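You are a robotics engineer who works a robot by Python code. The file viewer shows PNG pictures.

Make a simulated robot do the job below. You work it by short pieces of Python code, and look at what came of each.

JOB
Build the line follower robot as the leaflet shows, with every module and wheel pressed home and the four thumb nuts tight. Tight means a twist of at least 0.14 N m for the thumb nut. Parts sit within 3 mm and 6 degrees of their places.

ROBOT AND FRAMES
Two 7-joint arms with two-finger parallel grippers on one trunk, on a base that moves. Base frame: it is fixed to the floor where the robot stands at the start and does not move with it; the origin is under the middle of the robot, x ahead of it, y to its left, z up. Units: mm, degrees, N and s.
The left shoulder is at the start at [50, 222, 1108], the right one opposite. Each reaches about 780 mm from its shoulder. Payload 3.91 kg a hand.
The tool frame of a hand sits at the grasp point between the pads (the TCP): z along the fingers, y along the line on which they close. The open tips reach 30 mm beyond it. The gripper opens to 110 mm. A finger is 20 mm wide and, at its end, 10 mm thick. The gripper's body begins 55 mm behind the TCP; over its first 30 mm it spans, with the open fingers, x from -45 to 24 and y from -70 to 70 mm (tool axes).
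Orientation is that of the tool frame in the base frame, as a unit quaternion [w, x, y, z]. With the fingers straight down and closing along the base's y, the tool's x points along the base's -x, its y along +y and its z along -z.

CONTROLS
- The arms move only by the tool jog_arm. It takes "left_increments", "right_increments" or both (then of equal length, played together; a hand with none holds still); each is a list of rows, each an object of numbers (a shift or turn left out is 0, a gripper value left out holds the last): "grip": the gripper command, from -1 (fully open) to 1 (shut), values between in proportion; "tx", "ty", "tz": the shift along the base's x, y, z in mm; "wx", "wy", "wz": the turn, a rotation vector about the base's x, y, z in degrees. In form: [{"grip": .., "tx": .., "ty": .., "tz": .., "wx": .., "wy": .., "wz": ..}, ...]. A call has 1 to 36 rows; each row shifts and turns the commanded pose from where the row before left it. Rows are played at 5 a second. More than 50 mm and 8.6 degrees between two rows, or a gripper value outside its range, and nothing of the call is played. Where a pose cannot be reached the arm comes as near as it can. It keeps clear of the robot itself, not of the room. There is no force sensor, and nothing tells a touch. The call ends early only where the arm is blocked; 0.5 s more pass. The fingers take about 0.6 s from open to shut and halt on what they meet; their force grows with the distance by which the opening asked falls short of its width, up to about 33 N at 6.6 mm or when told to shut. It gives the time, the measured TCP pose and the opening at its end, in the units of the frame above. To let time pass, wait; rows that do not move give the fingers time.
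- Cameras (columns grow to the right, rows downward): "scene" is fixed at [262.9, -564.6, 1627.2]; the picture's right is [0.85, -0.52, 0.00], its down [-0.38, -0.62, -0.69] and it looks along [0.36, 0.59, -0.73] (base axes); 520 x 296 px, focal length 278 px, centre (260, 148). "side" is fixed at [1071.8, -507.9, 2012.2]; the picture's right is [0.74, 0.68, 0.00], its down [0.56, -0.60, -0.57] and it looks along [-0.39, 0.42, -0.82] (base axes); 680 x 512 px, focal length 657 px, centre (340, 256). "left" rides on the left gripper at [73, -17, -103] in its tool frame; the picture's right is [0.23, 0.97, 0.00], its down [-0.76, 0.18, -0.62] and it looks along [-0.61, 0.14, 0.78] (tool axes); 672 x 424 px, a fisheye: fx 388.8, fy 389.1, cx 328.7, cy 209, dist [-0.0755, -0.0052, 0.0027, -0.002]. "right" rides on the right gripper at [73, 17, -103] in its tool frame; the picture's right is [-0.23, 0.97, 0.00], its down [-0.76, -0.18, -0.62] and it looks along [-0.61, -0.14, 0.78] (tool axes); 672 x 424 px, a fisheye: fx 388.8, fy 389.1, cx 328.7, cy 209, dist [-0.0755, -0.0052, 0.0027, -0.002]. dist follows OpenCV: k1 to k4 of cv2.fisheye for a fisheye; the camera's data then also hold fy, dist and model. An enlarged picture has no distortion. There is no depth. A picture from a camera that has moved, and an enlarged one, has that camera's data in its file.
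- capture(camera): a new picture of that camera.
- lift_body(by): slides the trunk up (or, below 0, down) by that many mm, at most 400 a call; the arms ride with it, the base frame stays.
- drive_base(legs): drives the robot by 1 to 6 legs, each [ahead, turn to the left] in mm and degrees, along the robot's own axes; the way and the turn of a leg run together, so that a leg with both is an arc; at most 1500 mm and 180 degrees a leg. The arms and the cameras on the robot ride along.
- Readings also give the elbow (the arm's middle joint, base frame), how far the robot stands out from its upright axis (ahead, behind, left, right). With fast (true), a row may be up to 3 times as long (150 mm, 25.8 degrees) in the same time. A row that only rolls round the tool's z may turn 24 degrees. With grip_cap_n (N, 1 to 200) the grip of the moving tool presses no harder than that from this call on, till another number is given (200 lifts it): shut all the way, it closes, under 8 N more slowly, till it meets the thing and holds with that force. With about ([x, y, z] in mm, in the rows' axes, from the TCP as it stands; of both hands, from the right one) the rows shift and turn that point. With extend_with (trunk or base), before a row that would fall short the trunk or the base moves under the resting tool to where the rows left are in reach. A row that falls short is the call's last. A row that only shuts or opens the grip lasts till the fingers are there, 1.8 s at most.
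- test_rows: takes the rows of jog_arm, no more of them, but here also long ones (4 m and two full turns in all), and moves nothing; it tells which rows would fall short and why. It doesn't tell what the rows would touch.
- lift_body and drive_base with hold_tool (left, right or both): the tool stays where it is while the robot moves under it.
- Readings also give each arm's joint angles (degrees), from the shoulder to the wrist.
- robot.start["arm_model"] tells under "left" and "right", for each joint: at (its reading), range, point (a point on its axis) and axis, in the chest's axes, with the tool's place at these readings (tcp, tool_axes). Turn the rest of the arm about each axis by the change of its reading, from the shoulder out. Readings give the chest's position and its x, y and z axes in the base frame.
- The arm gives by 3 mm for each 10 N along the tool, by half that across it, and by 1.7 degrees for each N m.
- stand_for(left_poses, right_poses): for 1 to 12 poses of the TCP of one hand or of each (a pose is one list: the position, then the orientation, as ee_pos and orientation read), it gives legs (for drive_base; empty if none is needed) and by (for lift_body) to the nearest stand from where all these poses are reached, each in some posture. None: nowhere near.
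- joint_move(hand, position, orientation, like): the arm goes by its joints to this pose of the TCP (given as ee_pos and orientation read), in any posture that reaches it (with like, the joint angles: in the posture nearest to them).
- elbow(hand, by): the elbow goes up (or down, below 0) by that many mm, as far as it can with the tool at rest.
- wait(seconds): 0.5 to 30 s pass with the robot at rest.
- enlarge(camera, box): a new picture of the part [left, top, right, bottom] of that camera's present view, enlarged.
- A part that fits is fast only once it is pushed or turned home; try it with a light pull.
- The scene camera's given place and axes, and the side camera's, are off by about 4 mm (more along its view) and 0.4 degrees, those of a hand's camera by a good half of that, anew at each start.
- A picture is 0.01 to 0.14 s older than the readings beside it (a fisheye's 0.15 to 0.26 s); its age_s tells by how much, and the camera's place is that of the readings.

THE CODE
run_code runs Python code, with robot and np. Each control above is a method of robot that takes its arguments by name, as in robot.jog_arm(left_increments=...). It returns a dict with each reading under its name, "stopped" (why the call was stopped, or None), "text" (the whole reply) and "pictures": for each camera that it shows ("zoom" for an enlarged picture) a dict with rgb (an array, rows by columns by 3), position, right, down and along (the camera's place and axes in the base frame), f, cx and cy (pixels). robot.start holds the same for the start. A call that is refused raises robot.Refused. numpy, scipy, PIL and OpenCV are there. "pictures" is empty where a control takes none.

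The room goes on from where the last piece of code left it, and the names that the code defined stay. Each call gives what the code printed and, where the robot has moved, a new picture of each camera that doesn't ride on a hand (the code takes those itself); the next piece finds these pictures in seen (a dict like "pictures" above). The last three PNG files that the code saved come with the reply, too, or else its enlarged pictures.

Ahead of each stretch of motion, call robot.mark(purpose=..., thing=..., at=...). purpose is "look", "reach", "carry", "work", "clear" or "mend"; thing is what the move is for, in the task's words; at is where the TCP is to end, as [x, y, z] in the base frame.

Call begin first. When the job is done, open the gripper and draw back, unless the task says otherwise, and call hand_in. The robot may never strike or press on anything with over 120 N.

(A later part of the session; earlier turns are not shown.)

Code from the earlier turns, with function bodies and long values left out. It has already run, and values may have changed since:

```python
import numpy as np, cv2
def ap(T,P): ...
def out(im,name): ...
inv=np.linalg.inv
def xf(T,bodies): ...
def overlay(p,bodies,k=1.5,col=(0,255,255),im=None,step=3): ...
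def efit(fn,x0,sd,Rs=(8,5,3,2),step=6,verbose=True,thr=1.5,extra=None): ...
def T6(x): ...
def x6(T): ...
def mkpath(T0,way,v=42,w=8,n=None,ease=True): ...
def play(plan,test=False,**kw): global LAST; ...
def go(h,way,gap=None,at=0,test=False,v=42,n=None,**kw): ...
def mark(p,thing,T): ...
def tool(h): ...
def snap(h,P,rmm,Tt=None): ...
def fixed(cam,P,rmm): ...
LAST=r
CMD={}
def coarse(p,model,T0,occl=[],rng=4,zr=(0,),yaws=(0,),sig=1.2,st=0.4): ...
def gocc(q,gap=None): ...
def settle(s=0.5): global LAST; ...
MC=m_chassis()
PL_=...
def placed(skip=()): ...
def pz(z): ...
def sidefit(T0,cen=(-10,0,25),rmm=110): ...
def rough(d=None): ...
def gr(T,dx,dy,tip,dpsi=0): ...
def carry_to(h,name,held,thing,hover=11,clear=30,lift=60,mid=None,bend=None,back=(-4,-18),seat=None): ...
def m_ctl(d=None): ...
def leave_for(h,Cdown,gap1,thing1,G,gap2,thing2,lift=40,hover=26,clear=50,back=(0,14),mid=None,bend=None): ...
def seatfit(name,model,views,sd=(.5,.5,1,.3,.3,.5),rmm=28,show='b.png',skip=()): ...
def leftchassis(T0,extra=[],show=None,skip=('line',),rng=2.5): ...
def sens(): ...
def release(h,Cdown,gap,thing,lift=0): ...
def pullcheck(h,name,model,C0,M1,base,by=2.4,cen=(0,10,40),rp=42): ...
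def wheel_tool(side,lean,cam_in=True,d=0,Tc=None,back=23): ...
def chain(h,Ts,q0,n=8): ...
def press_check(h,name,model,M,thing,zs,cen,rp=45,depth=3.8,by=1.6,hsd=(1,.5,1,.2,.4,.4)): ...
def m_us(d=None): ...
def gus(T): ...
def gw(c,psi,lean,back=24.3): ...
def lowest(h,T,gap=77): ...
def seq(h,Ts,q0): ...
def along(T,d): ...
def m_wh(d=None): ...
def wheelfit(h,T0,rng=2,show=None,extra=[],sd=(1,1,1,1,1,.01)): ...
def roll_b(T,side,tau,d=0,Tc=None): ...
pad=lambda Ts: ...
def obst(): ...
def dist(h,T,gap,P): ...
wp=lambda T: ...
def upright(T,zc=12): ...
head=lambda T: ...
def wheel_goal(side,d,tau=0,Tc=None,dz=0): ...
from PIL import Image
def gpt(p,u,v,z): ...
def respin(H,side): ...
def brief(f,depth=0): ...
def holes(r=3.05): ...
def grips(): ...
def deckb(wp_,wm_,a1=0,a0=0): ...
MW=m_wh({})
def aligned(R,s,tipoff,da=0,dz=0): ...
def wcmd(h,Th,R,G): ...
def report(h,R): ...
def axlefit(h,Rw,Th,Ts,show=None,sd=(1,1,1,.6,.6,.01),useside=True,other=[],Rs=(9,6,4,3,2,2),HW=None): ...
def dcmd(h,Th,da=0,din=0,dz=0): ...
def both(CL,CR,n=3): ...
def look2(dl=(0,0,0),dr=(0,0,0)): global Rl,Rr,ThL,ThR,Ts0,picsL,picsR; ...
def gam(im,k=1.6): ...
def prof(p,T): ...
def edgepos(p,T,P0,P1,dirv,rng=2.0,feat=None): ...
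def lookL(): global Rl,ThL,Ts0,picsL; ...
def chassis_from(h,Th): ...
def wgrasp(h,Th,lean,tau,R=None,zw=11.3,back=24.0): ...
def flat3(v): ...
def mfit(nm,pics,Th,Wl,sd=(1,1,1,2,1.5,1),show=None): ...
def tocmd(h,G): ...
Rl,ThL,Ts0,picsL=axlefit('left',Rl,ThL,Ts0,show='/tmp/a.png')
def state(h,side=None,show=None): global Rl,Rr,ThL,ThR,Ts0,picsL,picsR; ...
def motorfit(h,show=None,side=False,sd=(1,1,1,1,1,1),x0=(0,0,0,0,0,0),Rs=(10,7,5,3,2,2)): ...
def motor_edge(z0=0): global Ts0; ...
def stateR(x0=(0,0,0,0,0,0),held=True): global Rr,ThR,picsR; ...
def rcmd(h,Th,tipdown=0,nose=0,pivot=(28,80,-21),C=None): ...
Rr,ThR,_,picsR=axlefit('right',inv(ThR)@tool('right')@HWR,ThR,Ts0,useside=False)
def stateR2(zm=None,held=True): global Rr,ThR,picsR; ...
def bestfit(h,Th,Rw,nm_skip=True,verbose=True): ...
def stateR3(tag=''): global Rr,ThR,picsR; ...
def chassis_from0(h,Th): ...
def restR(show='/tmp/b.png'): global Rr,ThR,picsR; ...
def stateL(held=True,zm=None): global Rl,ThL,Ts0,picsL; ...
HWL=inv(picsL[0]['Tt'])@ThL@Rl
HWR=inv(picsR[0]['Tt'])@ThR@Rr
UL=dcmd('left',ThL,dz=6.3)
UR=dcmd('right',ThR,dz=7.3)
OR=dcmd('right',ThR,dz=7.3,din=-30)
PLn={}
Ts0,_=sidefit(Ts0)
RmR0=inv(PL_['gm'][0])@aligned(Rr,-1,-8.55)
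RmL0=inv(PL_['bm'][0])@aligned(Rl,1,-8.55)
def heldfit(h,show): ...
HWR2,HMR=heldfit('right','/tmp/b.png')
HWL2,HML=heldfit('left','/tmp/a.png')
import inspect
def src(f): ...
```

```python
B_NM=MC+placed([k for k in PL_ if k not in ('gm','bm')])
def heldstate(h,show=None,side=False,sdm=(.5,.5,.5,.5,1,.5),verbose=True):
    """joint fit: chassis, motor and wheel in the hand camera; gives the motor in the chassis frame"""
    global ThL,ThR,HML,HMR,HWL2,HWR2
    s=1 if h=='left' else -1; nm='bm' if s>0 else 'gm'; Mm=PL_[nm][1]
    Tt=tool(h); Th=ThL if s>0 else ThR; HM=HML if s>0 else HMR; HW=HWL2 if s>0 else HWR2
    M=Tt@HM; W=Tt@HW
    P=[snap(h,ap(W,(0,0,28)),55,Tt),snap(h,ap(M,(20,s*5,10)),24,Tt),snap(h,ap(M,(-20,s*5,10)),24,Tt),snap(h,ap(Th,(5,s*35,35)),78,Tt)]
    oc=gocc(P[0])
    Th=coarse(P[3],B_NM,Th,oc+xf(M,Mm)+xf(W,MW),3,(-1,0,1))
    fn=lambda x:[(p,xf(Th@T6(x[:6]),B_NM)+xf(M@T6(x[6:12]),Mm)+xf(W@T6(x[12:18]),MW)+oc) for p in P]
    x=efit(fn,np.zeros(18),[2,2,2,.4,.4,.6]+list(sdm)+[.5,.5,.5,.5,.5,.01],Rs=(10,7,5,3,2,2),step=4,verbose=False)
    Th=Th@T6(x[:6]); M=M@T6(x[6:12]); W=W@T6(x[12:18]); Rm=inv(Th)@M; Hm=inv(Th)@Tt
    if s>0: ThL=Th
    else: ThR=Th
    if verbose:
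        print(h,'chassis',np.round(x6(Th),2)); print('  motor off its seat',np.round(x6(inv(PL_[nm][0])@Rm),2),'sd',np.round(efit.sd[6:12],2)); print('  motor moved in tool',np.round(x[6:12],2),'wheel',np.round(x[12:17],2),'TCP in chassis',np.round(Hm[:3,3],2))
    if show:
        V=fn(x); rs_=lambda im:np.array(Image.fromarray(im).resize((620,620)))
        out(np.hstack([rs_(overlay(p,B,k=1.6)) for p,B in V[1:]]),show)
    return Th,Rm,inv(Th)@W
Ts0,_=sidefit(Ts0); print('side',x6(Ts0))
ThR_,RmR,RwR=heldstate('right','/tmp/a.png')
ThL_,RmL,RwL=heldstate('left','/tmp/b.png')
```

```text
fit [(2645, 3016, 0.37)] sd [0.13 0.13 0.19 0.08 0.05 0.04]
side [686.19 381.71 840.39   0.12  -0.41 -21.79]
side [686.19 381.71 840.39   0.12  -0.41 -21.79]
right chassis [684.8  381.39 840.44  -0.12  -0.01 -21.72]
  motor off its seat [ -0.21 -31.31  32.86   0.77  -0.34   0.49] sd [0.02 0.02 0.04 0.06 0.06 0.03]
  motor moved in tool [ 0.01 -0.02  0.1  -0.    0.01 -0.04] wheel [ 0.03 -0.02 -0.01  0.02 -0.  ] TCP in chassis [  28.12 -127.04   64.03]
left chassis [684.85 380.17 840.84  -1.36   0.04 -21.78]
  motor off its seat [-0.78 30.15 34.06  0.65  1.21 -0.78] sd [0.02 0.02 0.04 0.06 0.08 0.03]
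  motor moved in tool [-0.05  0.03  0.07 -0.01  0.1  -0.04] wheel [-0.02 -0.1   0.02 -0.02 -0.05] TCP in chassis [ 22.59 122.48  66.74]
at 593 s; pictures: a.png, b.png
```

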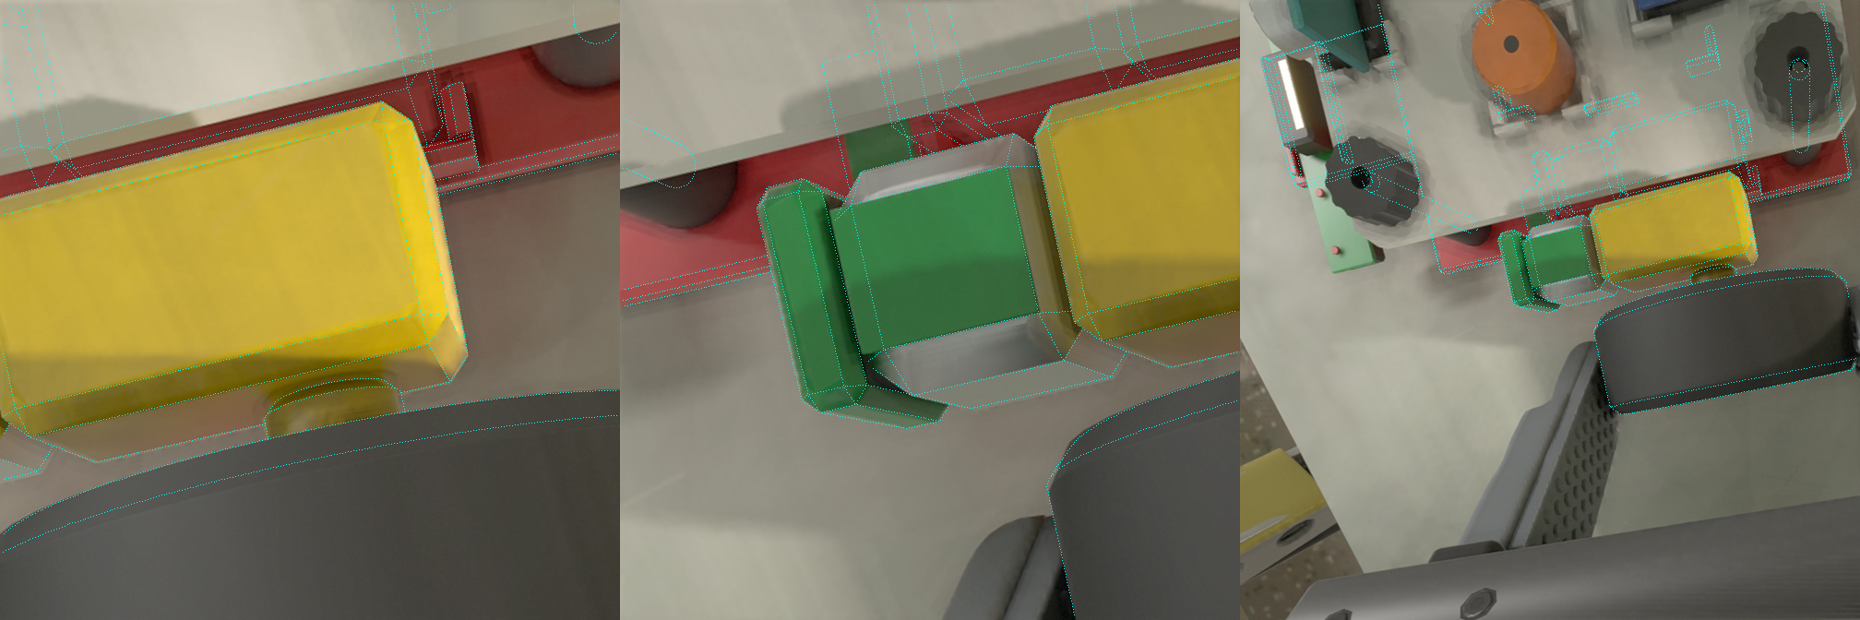

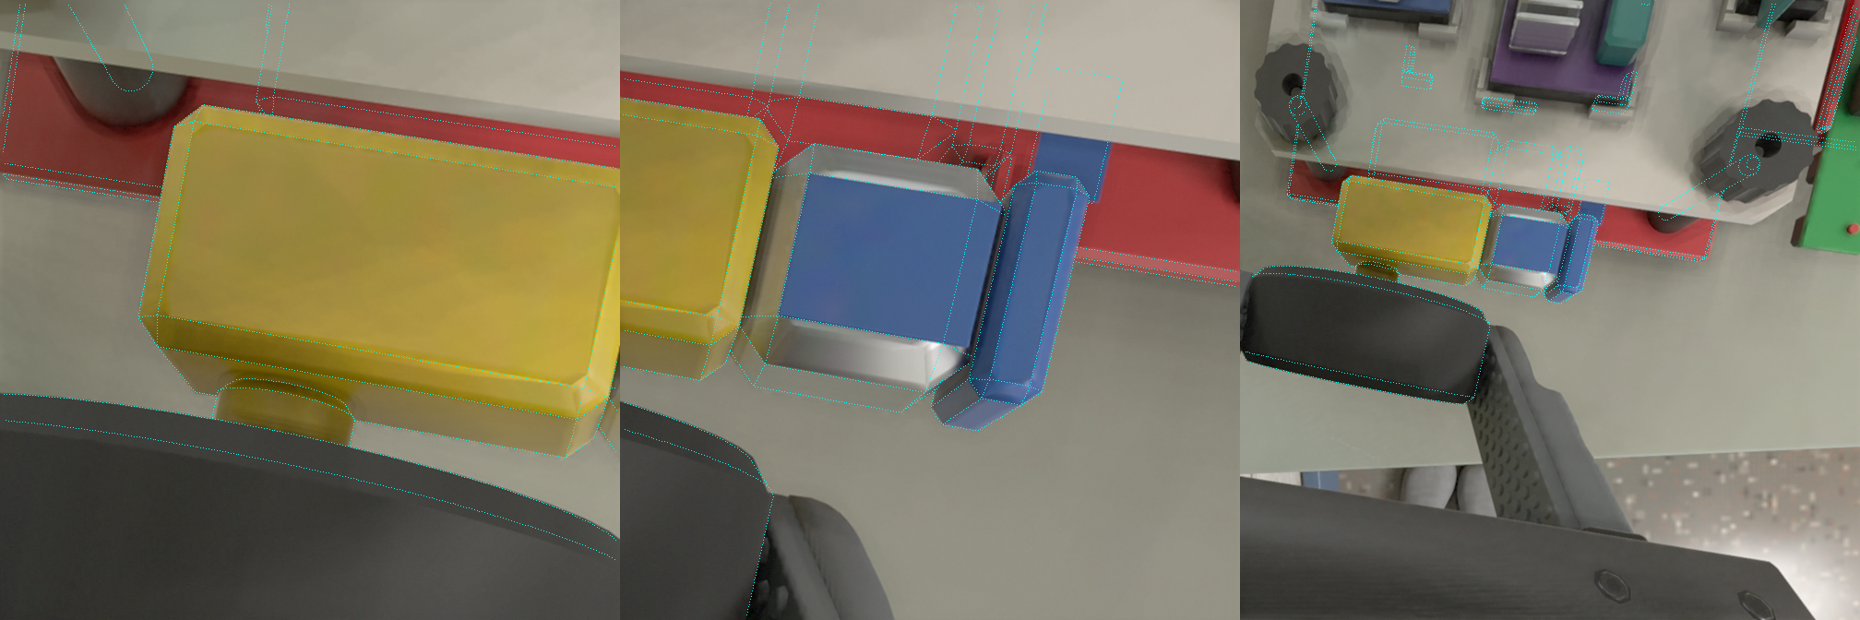

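```python
B_NM=MC+placed(['line','gm','bm'])
ThR_,RmR,RwR=heldstate('right','/tmp/a.png')
ThL_,RmL,RwL=heldstate('left','/tmp/b.png')
```

```text
right chassis [684.81 381.34 840.91   0.2   -0.11 -21.75]
  motor off its seat [ -0.17 -31.07  32.85   0.44  -0.3    0.53] sd [0.02 0.02 0.04 0.06 0.06 0.03]
  motor moved in tool [ 0.01 -0.02  0.1   0.    0.01 -0.03] wheel [ 0.03 -0.03 -0.    0.02 -0.01] TCP in chassis [  28.21 -126.6    64.28]
left chassis [684.4  380.49 839.77   0.33  -0.08 -21.86]
  motor off its seat [-0.48 30.99 32.82 -1.02  0.99 -0.71] sd [0.02 0.02 0.04 0.06 0.08 0.03]
  motor moved in tool [-0.05  0.03  0.07 -0.02  0.1  -0.04] wheel [-0.02 -0.07  0.02 -0.02 -0.05] TCP in chassis [ 22.72 124.27  64.3 ]
at 593 s; pictures: a.png, b.png
```

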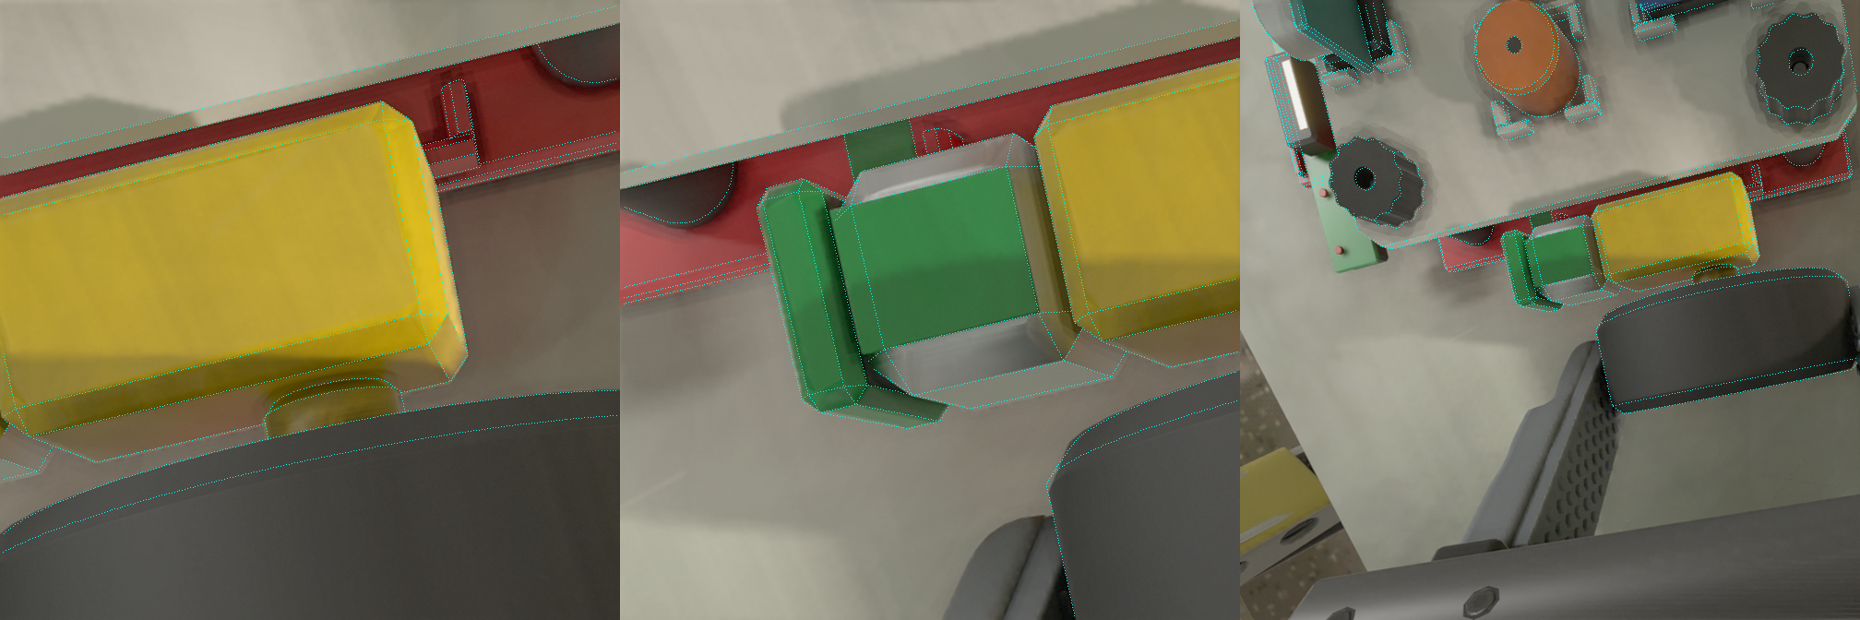

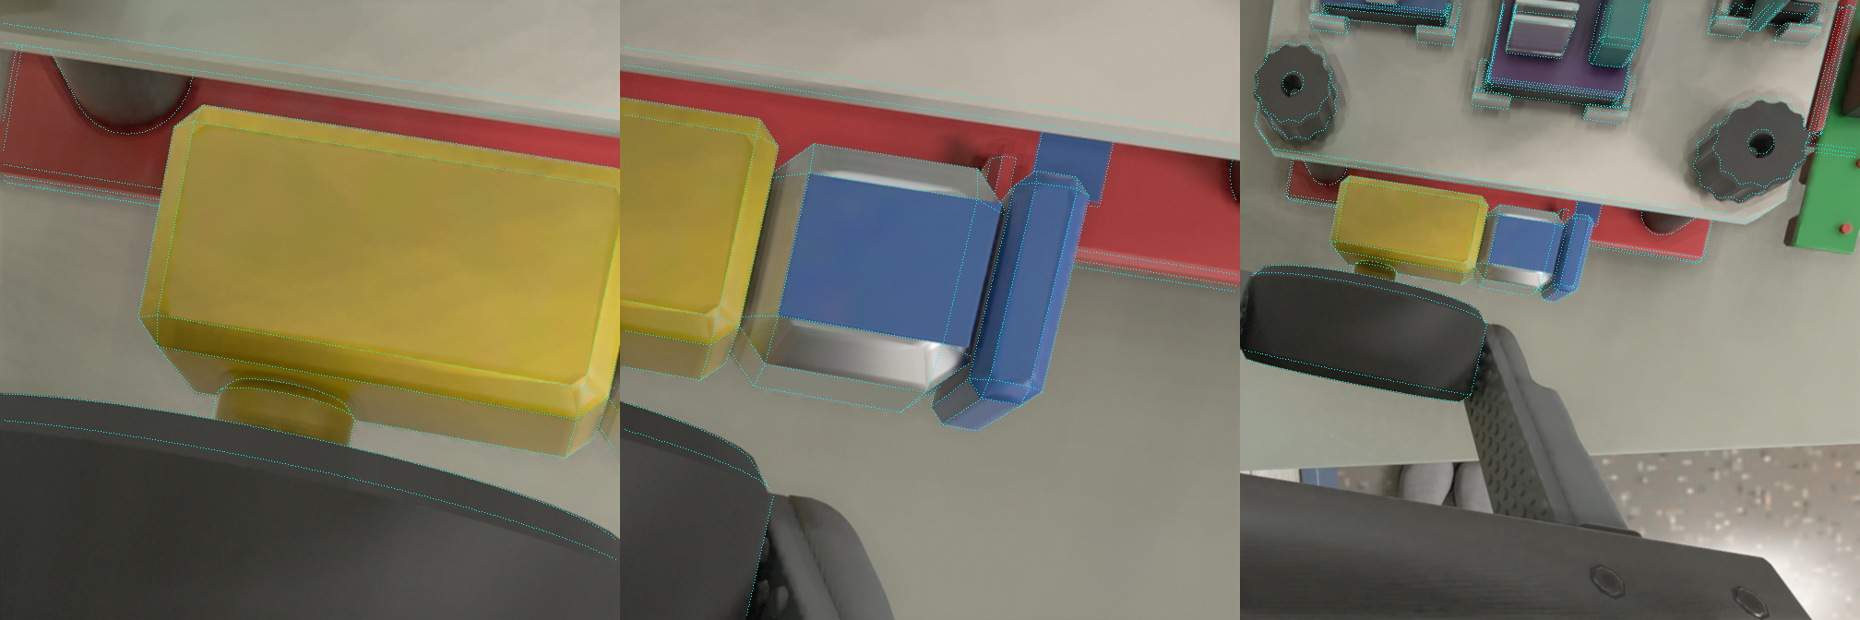

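```python
report('right',RwR); report('left',RwL)
for h,Th in (('right',ThR),('left',ThL)):
    Hm=inv(Th)@tool(h); print(h,'tool in chassis',np.round(Hm,3)); 
    print('tilt a %.2f b %.2f'%(np.degrees(np.arcsin(Hm[2,0]))-33,np.degrees(Hm[2,1])))
print('wheel in tool then/now R',np.round(x6(inv(HWR)@HWR2),2),'L',np.round(x6(inv(HWL)@HWL2),2))
print(np.round(HWR,3)); print(np.round(HWL,3))
print('RmR0',np.round(RmR0,3)); print('RmL0',np.round(RmL0,3))
print(np.round(inv(HMR)@HWR2,3)); print(np.round(inv(HML)@HWL2,3))
```

```text
right tip: da 0.17 off face 22.82 dz 34.71 | hub off face 31.78 | yaw -0.30 pitch -0.73
left tip: da -0.32 off face 22.60 dz 33.77 | hub off face 31.57 | yaw -0.55 pitch 0.11
right tool in chassis [[  -0.      1.     -0.     28.21]
 [   0.85    0.      0.53 -126.6 ]
 [   0.53   -0.     -0.85   64.28]
 [   0.      0.      0.      1.  ]]
tilt a -1.04 b -0.00
left tool in chassis [[ -0.14  -0.97   0.21  22.72]
 [ -0.84   0.01  -0.54 124.27]
 [  0.52  -0.26  -0.81  64.3 ]
 [  0.     0.     0.     1.  ]]
tilt a -1.67 b -14.67
wheel in tool then/now R [-0.26  0.85 -0.16  0.08 -0.08  0.  ] L [ 0.17  0.54 -0.08 -0.06  0.1  -0.  ]
[[-0.01  0.54  0.84 -6.99]
 [-1.   -0.01 -0.01 -0.05]
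 [ 0.01 -0.84  0.54 18.11]
 [ 0.    0.    0.    1.  ]]
[[  0.01   0.54   0.84 -10.1 ]
 [ -1.     0.01   0.     0.04]
 [ -0.    -0.84   0.54  18.47]
 [  0.     0.     0.     1.  ]]
RmR0 [[ -1.    -0.01  -0.    20.12]
 [ -0.    -0.     1.   -41.73]
 [ -0.01   1.    -0.    10.71]
 [  0.     0.     0.     1.  ]]
RmL0 [[ 0.96 -0.26 -0.   20.08]
 [-0.    0.   -1.   41.79]
 [ 0.26  0.96  0.   10.78]
 [ 0.    0.    0.    1.  ]]
[[ -1.    -0.01   0.    20.44]
 [  0.     0.02   1.   -42.14]
 [ -0.01   1.    -0.02  13.42]
 [  0.     0.     0.     1.  ]]
[[ 0.96 -0.28  0.   19.9 ]
 [-0.   -0.02 -1.   42.02]
 [ 0.28  0.96 -0.02 12.84]
 [ 0.    0.    0.    1.  ]]
at 593 s; pictures: none, as the robot has not moved
```

```python
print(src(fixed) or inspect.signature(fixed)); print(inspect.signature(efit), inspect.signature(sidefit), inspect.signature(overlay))
zsR=fixed('side',ap(Ts0,(15,-75,40)),60); zsL=fixed('side',ap(Ts0,(15,75,40)),60)
zcR=fixed('scene',ap(Ts0,(15,-75,40)),80); zcL=fixed('scene',ap(Ts0,(15,75,40)),80)
Bh=B_NM+xf(RmR,PL_['gm'][1])+xf(RmL,PL_['bm'][1])+xf(RwR,MW)+xf(RwL,MW)
rs6=lambda im:np.array(Image.fromarray(im).resize((700,700)))
out(np.vstack([np.hstack([rs6(overlay(p,xf(Ts0,Bh)+grips(),k=1.5)) for p in (zsR,zsL)]),np.hstack([rs6(p['rgb']) for p in (zcR,zcL)])]),'/tmp/a.png')
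```

```text
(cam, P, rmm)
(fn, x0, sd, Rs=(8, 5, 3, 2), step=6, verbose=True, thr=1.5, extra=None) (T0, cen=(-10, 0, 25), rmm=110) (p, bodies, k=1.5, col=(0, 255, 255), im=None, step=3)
at 593 s; pictures: a.png
```

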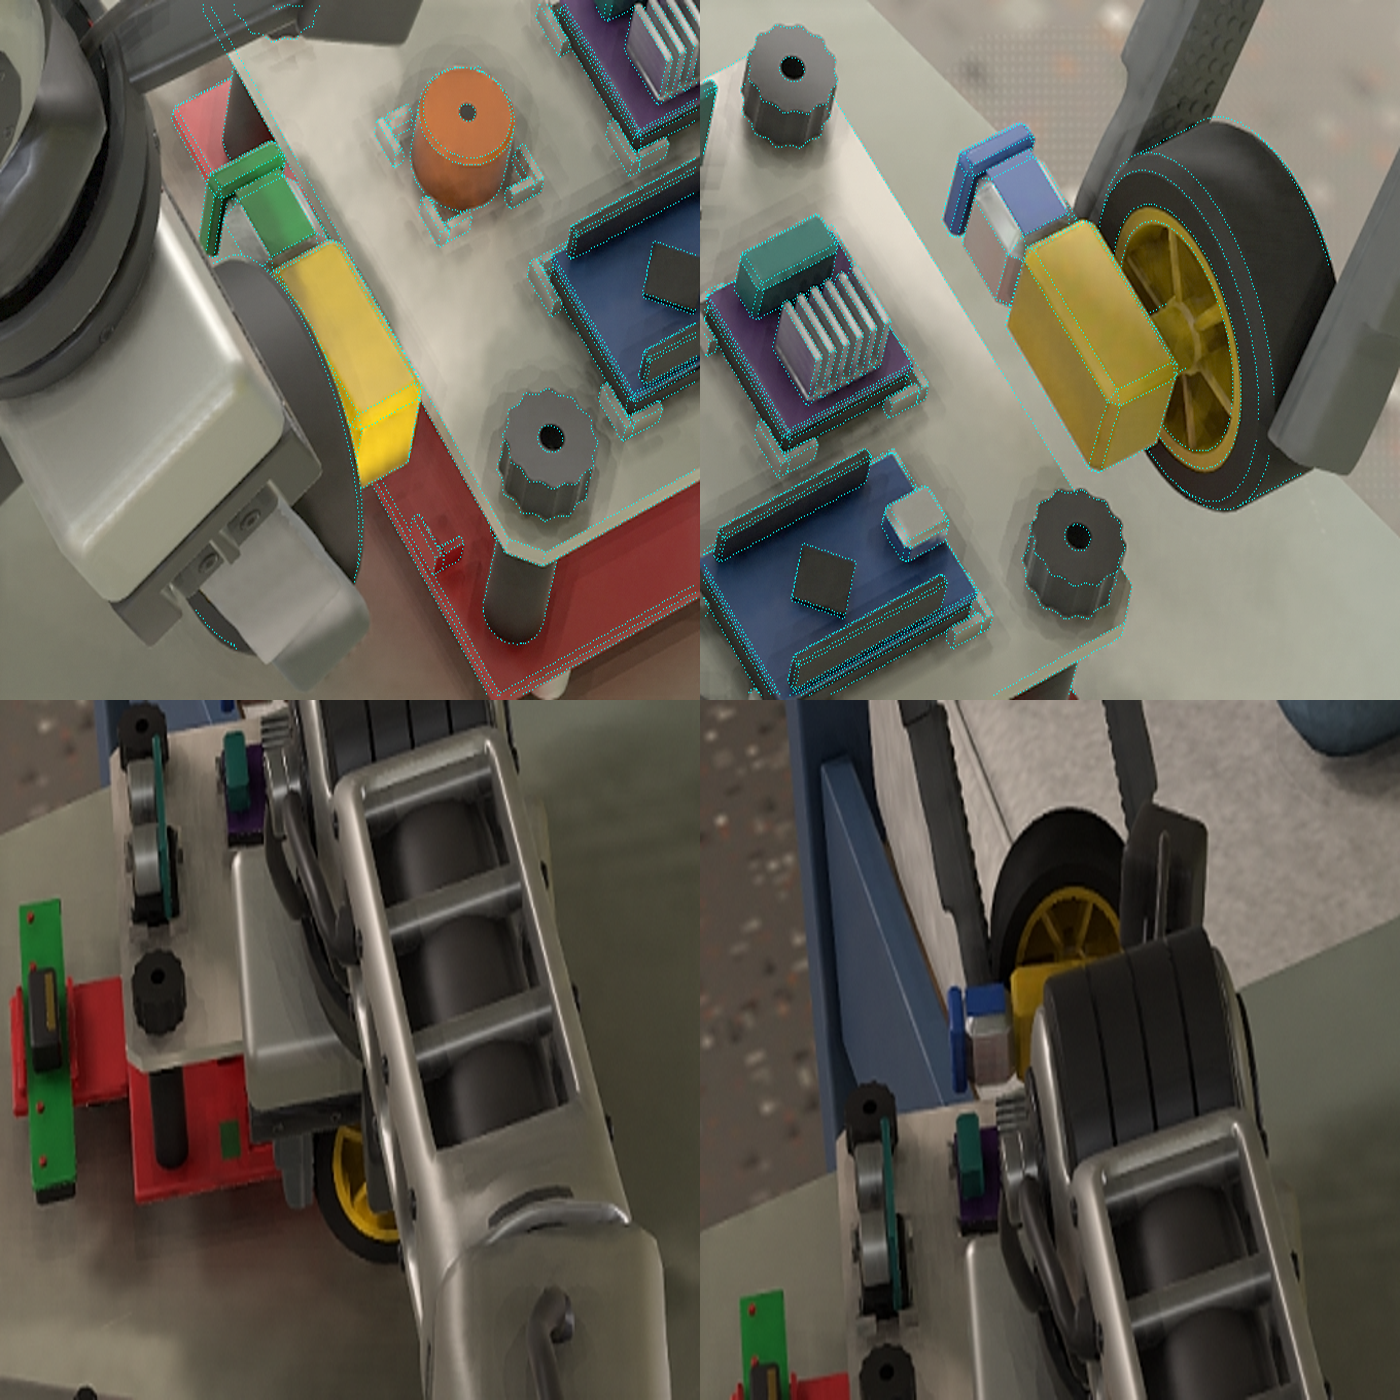

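```python
def heldjoint(h,Rm,Rw,show=None,sdm=(1,1,1.5,1,1.5,1),sdw=(1,1,1,1,1,.01),cen=None):
    global ThL,ThR
    s=1 if h=='left' else -1; nm='bm' if s>0 else 'gm'; Mm=PL_[nm][1]
    Tt=tool(h); Th=ThL if s>0 else ThR; M=Th@Rm; W=Th@Rw
    P=[snap(h,ap(W,(0,0,28)),55,Tt),snap(h,ap(M,(20,s*5,10)),24,Tt),snap(h,ap(M,(-20,s*5,10)),24,Tt),snap(h,ap(Th,(5,s*35,35)),78,Tt)]
    S=[fixed('side',ap(Ts0@Rm,(8,-s*12,10)),62)]
    oc=gocc(P[0]); og=grips()
    def fn(x):
        B=B_NM+xf(Rm@T6(x[6:12]),Mm)+xf(Rw@T6(x[12:18]),MW)
        return [(p,xf(Th@T6(x[:6]),B)+oc) for p in P]+[(p,xf(Ts0@T6(x[18:24]),B)+og) for p in S for _ in range(3)]
    x=efit(fn,np.zeros(24),[1,1,1,.4,.4,.6]+list(sdm)+list(sdw)+[1,1,.5,.2,.2,.4],Rs=(8,5,3,2,2),step=4,verbose=True)
    Th=Th@T6(x[:6]); Rm=Rm@T6(x[6:12]); Rw=Rw@T6(x[12:18]); Hm=inv(Th)@Tt
    print(h,'motor off its seat',np.round(x6(inv(PL_[nm][0])@Rm),2),'TCP',np.round(Hm[:3,3],2),'side',np.round(x[18:],2)); report(h,Rw); report(h,PL_[nm][0]@inv(Rm)@Rw)
    if show:
        V=fn(x); out(np.hstack([rs6(overlay(p,B,k=1.6)) for p,B in (V[1],V[2],V[4])]),show)
    return Th,Rm,Rw
jR=heldjoint('right',RmR,RwR,'/tmp/a.png'); jL=heldjoint('left',RmL,RwL,'/tmp/b.png')
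```

```text
fit [(1992, 2238, 0.37), (1645, 1899, 0.33), (1675, 1975, 0.36), (2650, 3011, 0.46), (3434, 3726, 0.38), (3434, 3726, 0.38), (3434, 3726, 0.38)] sd [0.03 0.02 0.05 0.02 0.03 0.01 0.03 0.03 0.06 0.07 0.06 0.03 0.06 0.13 0.04 0.06 0.05 0.01 0.13 0.13 0.21 0.03 0.03 0.02]
right motor off its seat [ -0.19 -31.09  32.89   0.43  -0.24   0.54] TCP [  28.21 -126.61   64.27] side [ 0.22 -0.03  0.   -0.06 -0.05 -0.01]
right tip: da -0.18 off face 22.67 dz 33.79 | hub off face 31.63 | yaw -0.32 pitch -0.73
right tip: da 0.11 off face -8.32 dz 0.83 | hub off face 0.65 | yaw 0.21 pitch -1.16
  fit [(1902, 2171, 0.35), (1581, 1862, 0.3), (1665, 1846, 0.31), (3017, 3366, 0.53), (3808, 4035, 0.45), (3808, 4035, 0.45), (3808, 4035, 0.45)] sd [0.02 0.02 0.04 0.02 0.03 0.01 0.03 0.02 0.04 0.06 0.06 0.03 0.05 0.05 0.03 0.05 0.05 0.01 0.17 0.17 0.26 0.03 0.03 0.02]
left motor off its seat [-0.41 31.08 33.12 -1.13  0.81 -0.65] TCP [ 22.67 124.39  64.56] side [ 0.34 -0.15  0.29  0.12 -0.   -0.04]
left tip: da -0.20 off face 22.56 dz 33.24 | hub off face 31.53 | yaw -0.49 pitch 0.12
left tip: da 0.05 off face -8.51 dz 0.42 | hub off face 0.46 | yaw 0.17 pitch -1.02
at 593 s; pictures: none, as the robot has not moved
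```

```python
def haspic(v,d=0):
    if isinstance(v,dict) and 'rgb' in v: return 1
    if d<2 and isinstance(v,(list,tuple)) and 0<len(v)<20: return sum(haspic(u,d+1) for u in v)
    return 0
names=[(k,haspic(v)) for k,v in list(globals().items()) if haspic(v)]
def pics(v,d=0):
    if isinstance(v,dict) and 'rgb' in v: return [v]
    if d<2 and isinstance(v,(list,tuple)) and 0<len(v)<20: return [p for u in v for p in pics(u,d+1)]
    return []
for k,n in names[-70:]:
    p=pics(globals()[k])[0]; print(k,n,np.round(p['position']).astype(int).tolist(),end=' | ')
print(p.keys())
```

```text
zside 1 [1068, -508, 2020] | zleft 1 [427, 590, 1201] | zf 1 [1068, -508, 2020] | CSc 1 [265, -564, 1626] | zt 1 [1068, -508, 2020] | zl_ 1 [427, 590, 1201] | z1 1 [725, 456, 1000] | z2 1 [725, 456, 1000] | z3 1 [691, 275, 1004] | views 4 [609, 358, 1004] | za 1 [448, 447, 895] | zb 1 [448, 447, 895] | zc 1 [1068, -508, 2020] | tv 6 [617, 463, 993] | V2 6 [617, 463, 993] | zw2 1 [620, 462, 984] | qs 1 [448, -29, 1009] | qn 1 [448, -29, 1009] | zl2 1 [448, 446, 895] | vw 1 [1068, -508, 2020] | qd 1 [588, -150, 1014] | qa 1 [588, -150, 1014] | qb 1 [588, -150, 1014] | zs_ 1 [1068, -508, 2020] | zS 1 [1068, -508, 2020] | zL 1 [427, 590, 1200] | zC 1 [265, -564, 1626] | hs 4 [620, 420, 1024] | qnut 1 [491, -134, 993] | zo 1 [1068, -508, 2020] | pb 1 [682, 376, 1018] | pa2 1 [683, 375, 1019] | zs2 1 [1068, -508, 2020] | zd 1 [1068, -508, 2020] | ze 1 [265, -564, 1626] | zd2 1 [1068, -508, 2020] | ze2 1 [265, -564, 1626] | zh 1 [498, -44, 994] | zce 1 [265, -564, 1626] | zc2 1 [1068, -508, 2020] | zce2 1 [265, -564, 1626] | pe 1 [265, -564, 1626] | zq 1 [765, 423, 1028] | zs3 1 [1068, -508, 2020] | zl3 1 [448, 447, 895] | zlw 1 [448, 447, 895] | zp 1 [637, -155, 935] | za_ 1 [617, 448, 1024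] | zu 1 [1068, -508, 2020] | zue 1 [265, -564, 1626] | zu2 1 [1068, -508, 2020] | zue2 1 [265, -564, 1626] | qq 1 [592, 161, 984] | qq2 1 [592, 161, 984] | qL 1 [725, 456, 999] | qR 1 [614, 263, 918] | picsL 4 [727, 457, 997] | picsR 4 [697, 282, 999] | zf2 1 [1068, -508, 2020] | zA 1 [1068, -508, 2020] | zB 1 [1068, -508, 2020] | zf3 1 [1068, -508, 2020] | zf4 1 [1068, -508, 2020] | z5 1 [1068, -508, 2020] | p_ 1 [1068, -508, 2020] | P_ 4 [696, 280, 999] | zsR 1 [1068, -508, 2020] | zsL 1 [1068, -508, 2020] | zcR 1 [265, -564, 1626] | zcL 1 [265, -564, 1626] | dict_keys(['position', 'right', 'down', 'along', 'f', 'cx', 'cy', 'age_s', 'rgb'])
at 593 s; pictures: none, as the robot has not moved
```

```python
for k in ('z1','z2','qL','z3'): print(k,globals()[k]['rgb'].shape,round(globals()[k]['f']),np.round(globals()[k]['position'],1))
out(np.hstack([np.array(Image.fromarray(globals()[k]['rgb']).resize((500,500))) for k in ('z1','z2','qL','z3')]),'/tmp/a.png')
```

```text
z1 (672, 672, 3) 695 [724.6 456.4 999.7]
z2 (672, 672, 3) 1810 [724.6 456.4 999.7]
qL (672, 672, 3) 828 [725.  456.3 999.3]
z3 (672, 672, 3) 344 [ 691.   274.9 1003.9]
at 593 s; pictures: a.png
```

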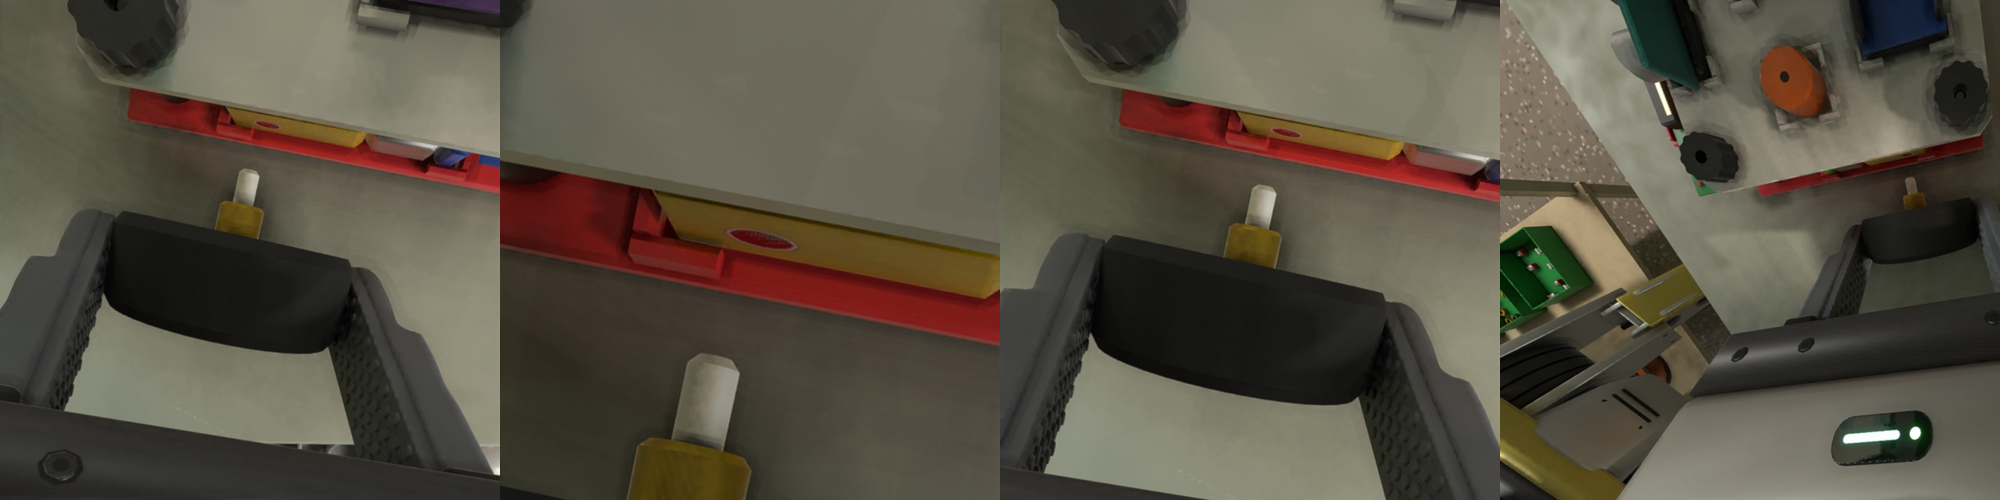

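```python
og=grips()
for h,j,nm,s in (('left',jL,'bm',1),('right',jR,'gm',-1)):
    Th,Rm,Rw=j; Mm=PL_[nm][1]
    S=[fixed('side',ap(Ts0@Rm,(8,-s*12,10)),62) for _ in range(2)]+[fixed('side',ap(Ts0,(-10,0,25)),110)]
    fn=lambda x:[(p,xf(Ts0@T6(x[12:18]),B_NM+xf(Rm@T6(x[:6]),Mm)+xf(Rw@T6(x[6:12]),MW))+og) for p in S]
    x=efit(fn,np.zeros(18),[.3,.3,.3,2,2,2,.3,.3,.3,2,2,.01,1,1,.5,.2,.2,.4],Rs=(6,4,3,2,2),step=3)
    R2=Rm@T6(x[:6]); W2=Rw@T6(x[6:12]); print(h,'motor',np.round(x6(inv(PL_[nm][0])@R2),2)); report(h,W2)
print(len(PL_['gm'][1]),type(PL_['gm'][1][0]))
for b in PL_['gm'][1]:
    try:
        V=b['V'] if isinstance(b,dict) else b[0]
        print(np.round(V.min(0),2),np.round(V.max(0),2))
    except Exception as e: print(e, b); break
```

```text
fit [(5087, 5373, 0.45), (5104, 5373, 0.45), (4951, 5468, 0.43)] sd [0.14 0.16 0.22 0.2  0.14 0.1  0.19 0.18 0.16 0.11 0.12 0.01 0.17 0.17 0.26 0.03 0.03 0.02]
left motor [-0.4  31.18 33.16 -1.01  0.76 -0.51]
left tip: da -0.13 off face 22.62 dz 33.33 | hub off face 31.59 | yaw -0.55 pitch 0.20
  fit [(4554, 4954, 0.39), (4551, 4954, 0.38), (4373, 4811, 0.42)] sd [0.15 0.14 0.23 0.27 0.14 0.09 0.17 0.24 0.15 0.22 0.37 0.01 0.14 0.13 0.21 0.03 0.03 0.02]
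right motor [ -0.27 -31.17  32.9    0.37  -0.07   0.6 ]
right tip: da 0.20 off face 22.75 dz 33.47 | hub off face 31.72 | yaw -0.23 pitch -0.91
4 <class 'numpy.ndarray'>
-7.51 2.01
-26.48 4.04
-32.04 1.4
'Decal' object is not subscriptable <Decal object at 0x7f51908ac7d0>
at 593 s; pictures: 1935_zoom.png, 1936_zoom.png, 1937_zoom.png
```

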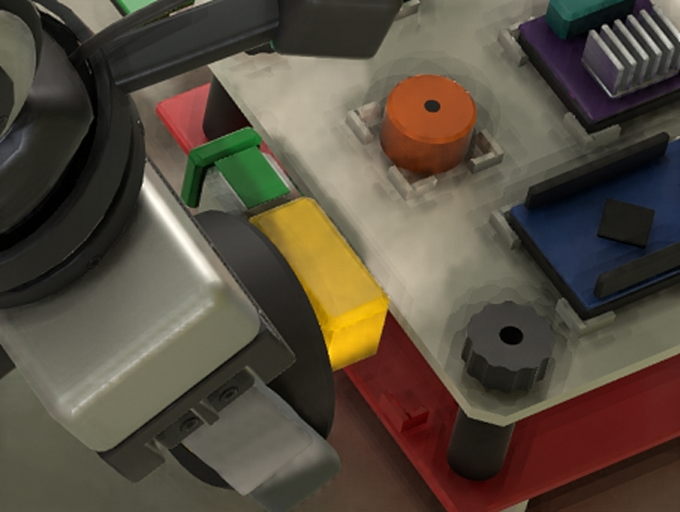

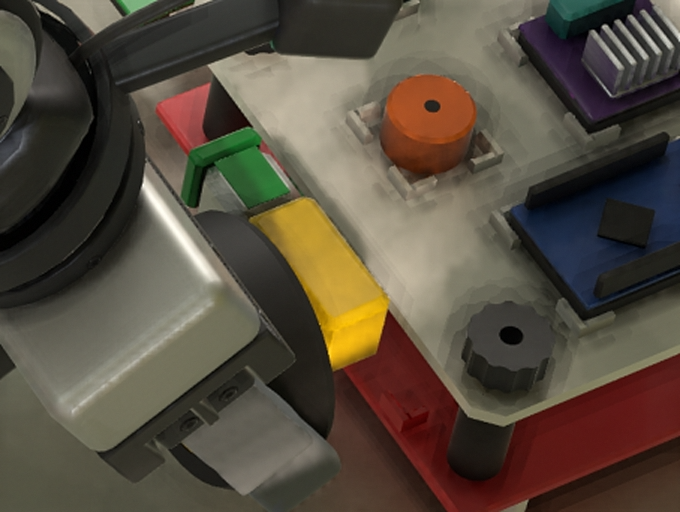

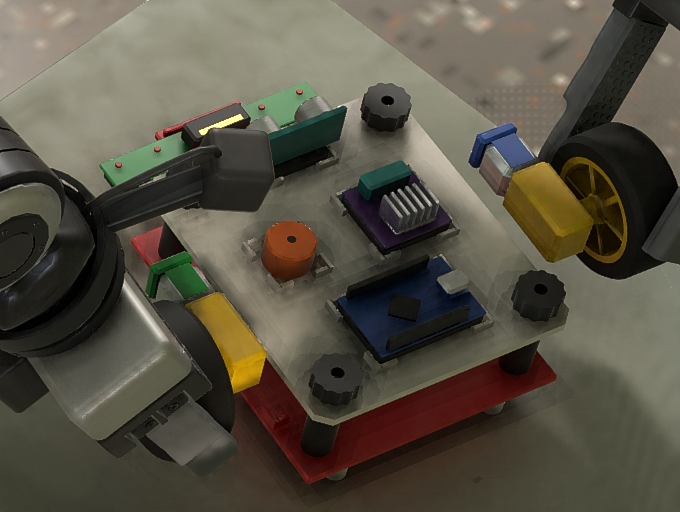

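```python
ThR,RmR,RwR=jR; ThL,RmL,RwL=jL
HMR=inv(tool('right'))@ThR@RmR; HML=inv(tool('left'))@ThL@RmL; HWR2=inv(tool('right'))@ThR@RwR; HWL2=inv(tool('left'))@ThL@RwL
def mgoal(h,da=0,out_=0,z=0,tipdown=0,nose=0,yaw=0):
    s=1 if h=='left' else -1
    return T6([8+da,s*(49.96+out_),z,s*tipdown,-nose,yaw])
print(np.round(x6(mgoal('right',z=8.5,tipdown=.2,nose=.2)),2))
plan={}
for h,Th,Rm in (('right',ThR,RmR),('left',ThL,RmL)):
    way=[wcmd(h,Th,Rm,mgoal(h,out_=o,z=z,tipdown=.2,nose=.2)) for o,z in ((30.5,27),(29,17),(25,10.2),(17,8.6),(8,8.4),(2.5,8.3),(0,8.3))]
    plan[h]=(way,{}); print(h,np.round(way[-1][:3,3],2))
print(play(plan,test=True))
```

```text
[  8.   -49.96   8.5   -0.2   -0.2    0.  ]
right [675.44 282.5  881.69]
left [739.84 457.93 881.08]
7 rows: every row is in reach
{'stopped': None, 'text': 'every row is in reach', 'every row is in reach': '', 'pictures': {}}
at 593 s; pictures: scene, side
```

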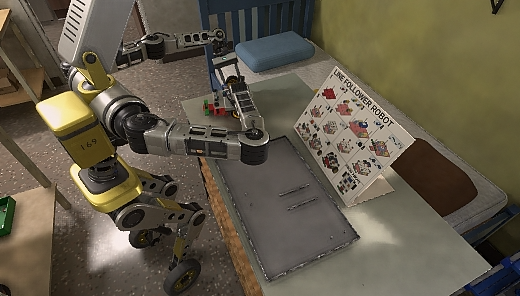

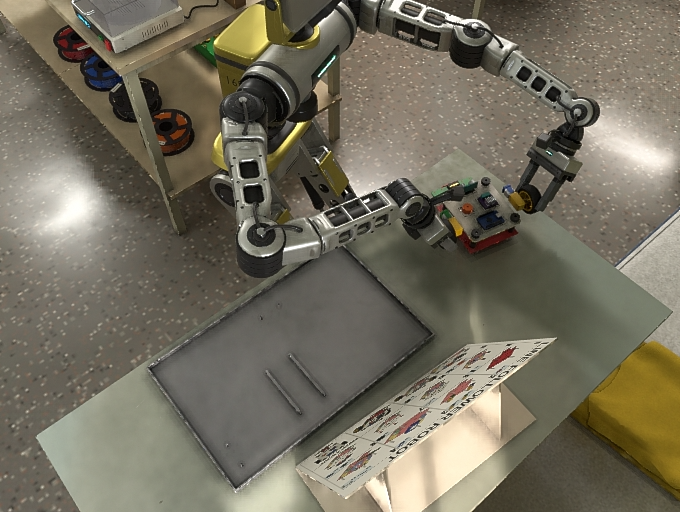

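```python
mark('mend','motors back into their cradles',plan['right'][0][-1])
r=play(plan); settle()
def state2(h,show=None,sdm=(.25,.25,.4,.3,.3,.2),side=True):
    """motor and wheel ride rigidly in the tool (with some slip); chassis from the hand camera"""
    global ThL,ThR
    s=1 if h=='left' else -1; nm='bm' if s>0 else 'gm'; Mm=PL_[nm][1]
    Tt=tool(h); Th=ThL if s>0 else ThR; HM=HML if s>0 else HMR; HW=HWL2 if s>0 else HWR2
    M=Tt@HM; W=Tt@HW; MWr=inv(HM)@HW
    P=[snap(h,ap(W,(0,0,28)),55,Tt),snap(h,ap(M,(20,s*9,8)),20,Tt),snap(h,ap(M,(-20,s*9,8)),22,Tt),snap(h,ap(Th,(5,s*35,35)),78,Tt)]
    oc=gocc(P[0])
    Th=coarse(P[3],B_NM,Th,oc+xf(M,Mm)+xf(W,MW),3,(-1,0,1))
    fn=lambda x:[(p,xf(Th@T6(x[:6]),B_NM)+xf(M@T6(x[6:12]),Mm)+xf(M@T6(x[6:12])@MWr@T6(x[12:18]),MW)+oc) for p in P]
    x=efit(fn,np.zeros(18),[2,2,2,.4,.4,.6]+list(sdm)+[.1,.1,.1,.2,.2,.01],Rs=(10,7,5,3,2,2),step=4,verbose=False)
    Th=Th@T6(x[:6]); M2=M@T6(x[6:12]); Rm=inv(Th)@M2; Hm=inv(Th)@Tt; Rw=Rm@MWr@T6(x[12:18]); N=T6([8,s*49.96,0,0,0,0])
    if s>0: ThL=Th
    else: ThR=Th
    f=lambda R:(lambda e:'da %.2f out %.2f z %.2f | tipdown %.2f nose %.2f yaw %.2f'%(e[0],s*e[1],e[2],s*e[3],-e[4],e[5]))(x6(inv(N)@R))
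    print(h,'fitted:',f(Rm)); print(h,'rigid :',f(Hm@HM)); print('   wheel on motor',np.round(x[12:17],2),'TCP',np.round(Hm[:3,3],2),'cmd',np.round(CMD[h][:3,3],2),'chassis',np.round(x6(Th),2))
    if show:
        V=fn(x); rs_=lambda im:np.array(Image.fromarray(im).resize((640,640)))
        out(np.vstack([np.hstack([rs_(overlay(p,B,k=1.8)) for p,B in V[1:3]])[140:500],np.hstack([rs_(gam(p['rgb'],1.8)) for p,B in V[1:3]])[140:500]]),show)
    return Rm,Hm@HM,Rw
sR=state2('right','/tmp/a.png'); sL=state2('left','/tmp/b.png')
```

```text
t=594.6 right cmd [675.44 282.5  881.69] psi -112.4 off [-0.8  0.6 -1.7] [-0.1 -0.5  0.3] gap 63.5 J [  81   48  -92  108 -103   52    8]
 t=594.6 left cmd [739.84 457.93 881.08] psi 67.8 off [ 2.1 -0.   0.1] [-0.1  0.1  0.2] gap 63.7 J [  86   12 -100   40  -49   72 -111]
right fitted: da -0.25 out 0.14 z 9.01 | tipdown 0.22 nose 0.13 yaw 0.01
right rigid : da -0.34 out -0.09 z 8.81 | tipdown 0.10 nose 0.13 yaw -0.06
   wheel on motor [-0.03  0.04  0.11 -0.09  0.01] TCP [ 27.83 -95.3   40.48] cmd [675.44 282.5  881.69] chassis [684.14 382.09 839.97   0.19  -0.15 -21.74]
left fitted: da 1.25 out 0.59 z 8.30 | tipdown 0.29 nose 0.32 yaw 0.10
left rigid : da 1.32 out 0.41 z 8.19 | tipdown 0.21 nose 0.20 yaw 0.12
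   wheel on motor [-0.02  0.05  0.11 -0.11 -0.04] TCP [23.34 93.18 40.87] cmd [739.84 457.93 881.08] chassis [685.22 379.86 840.11   0.26  -0.05 -21.82]
at 595 s; pictures: scene, side, a.png, b.png
```

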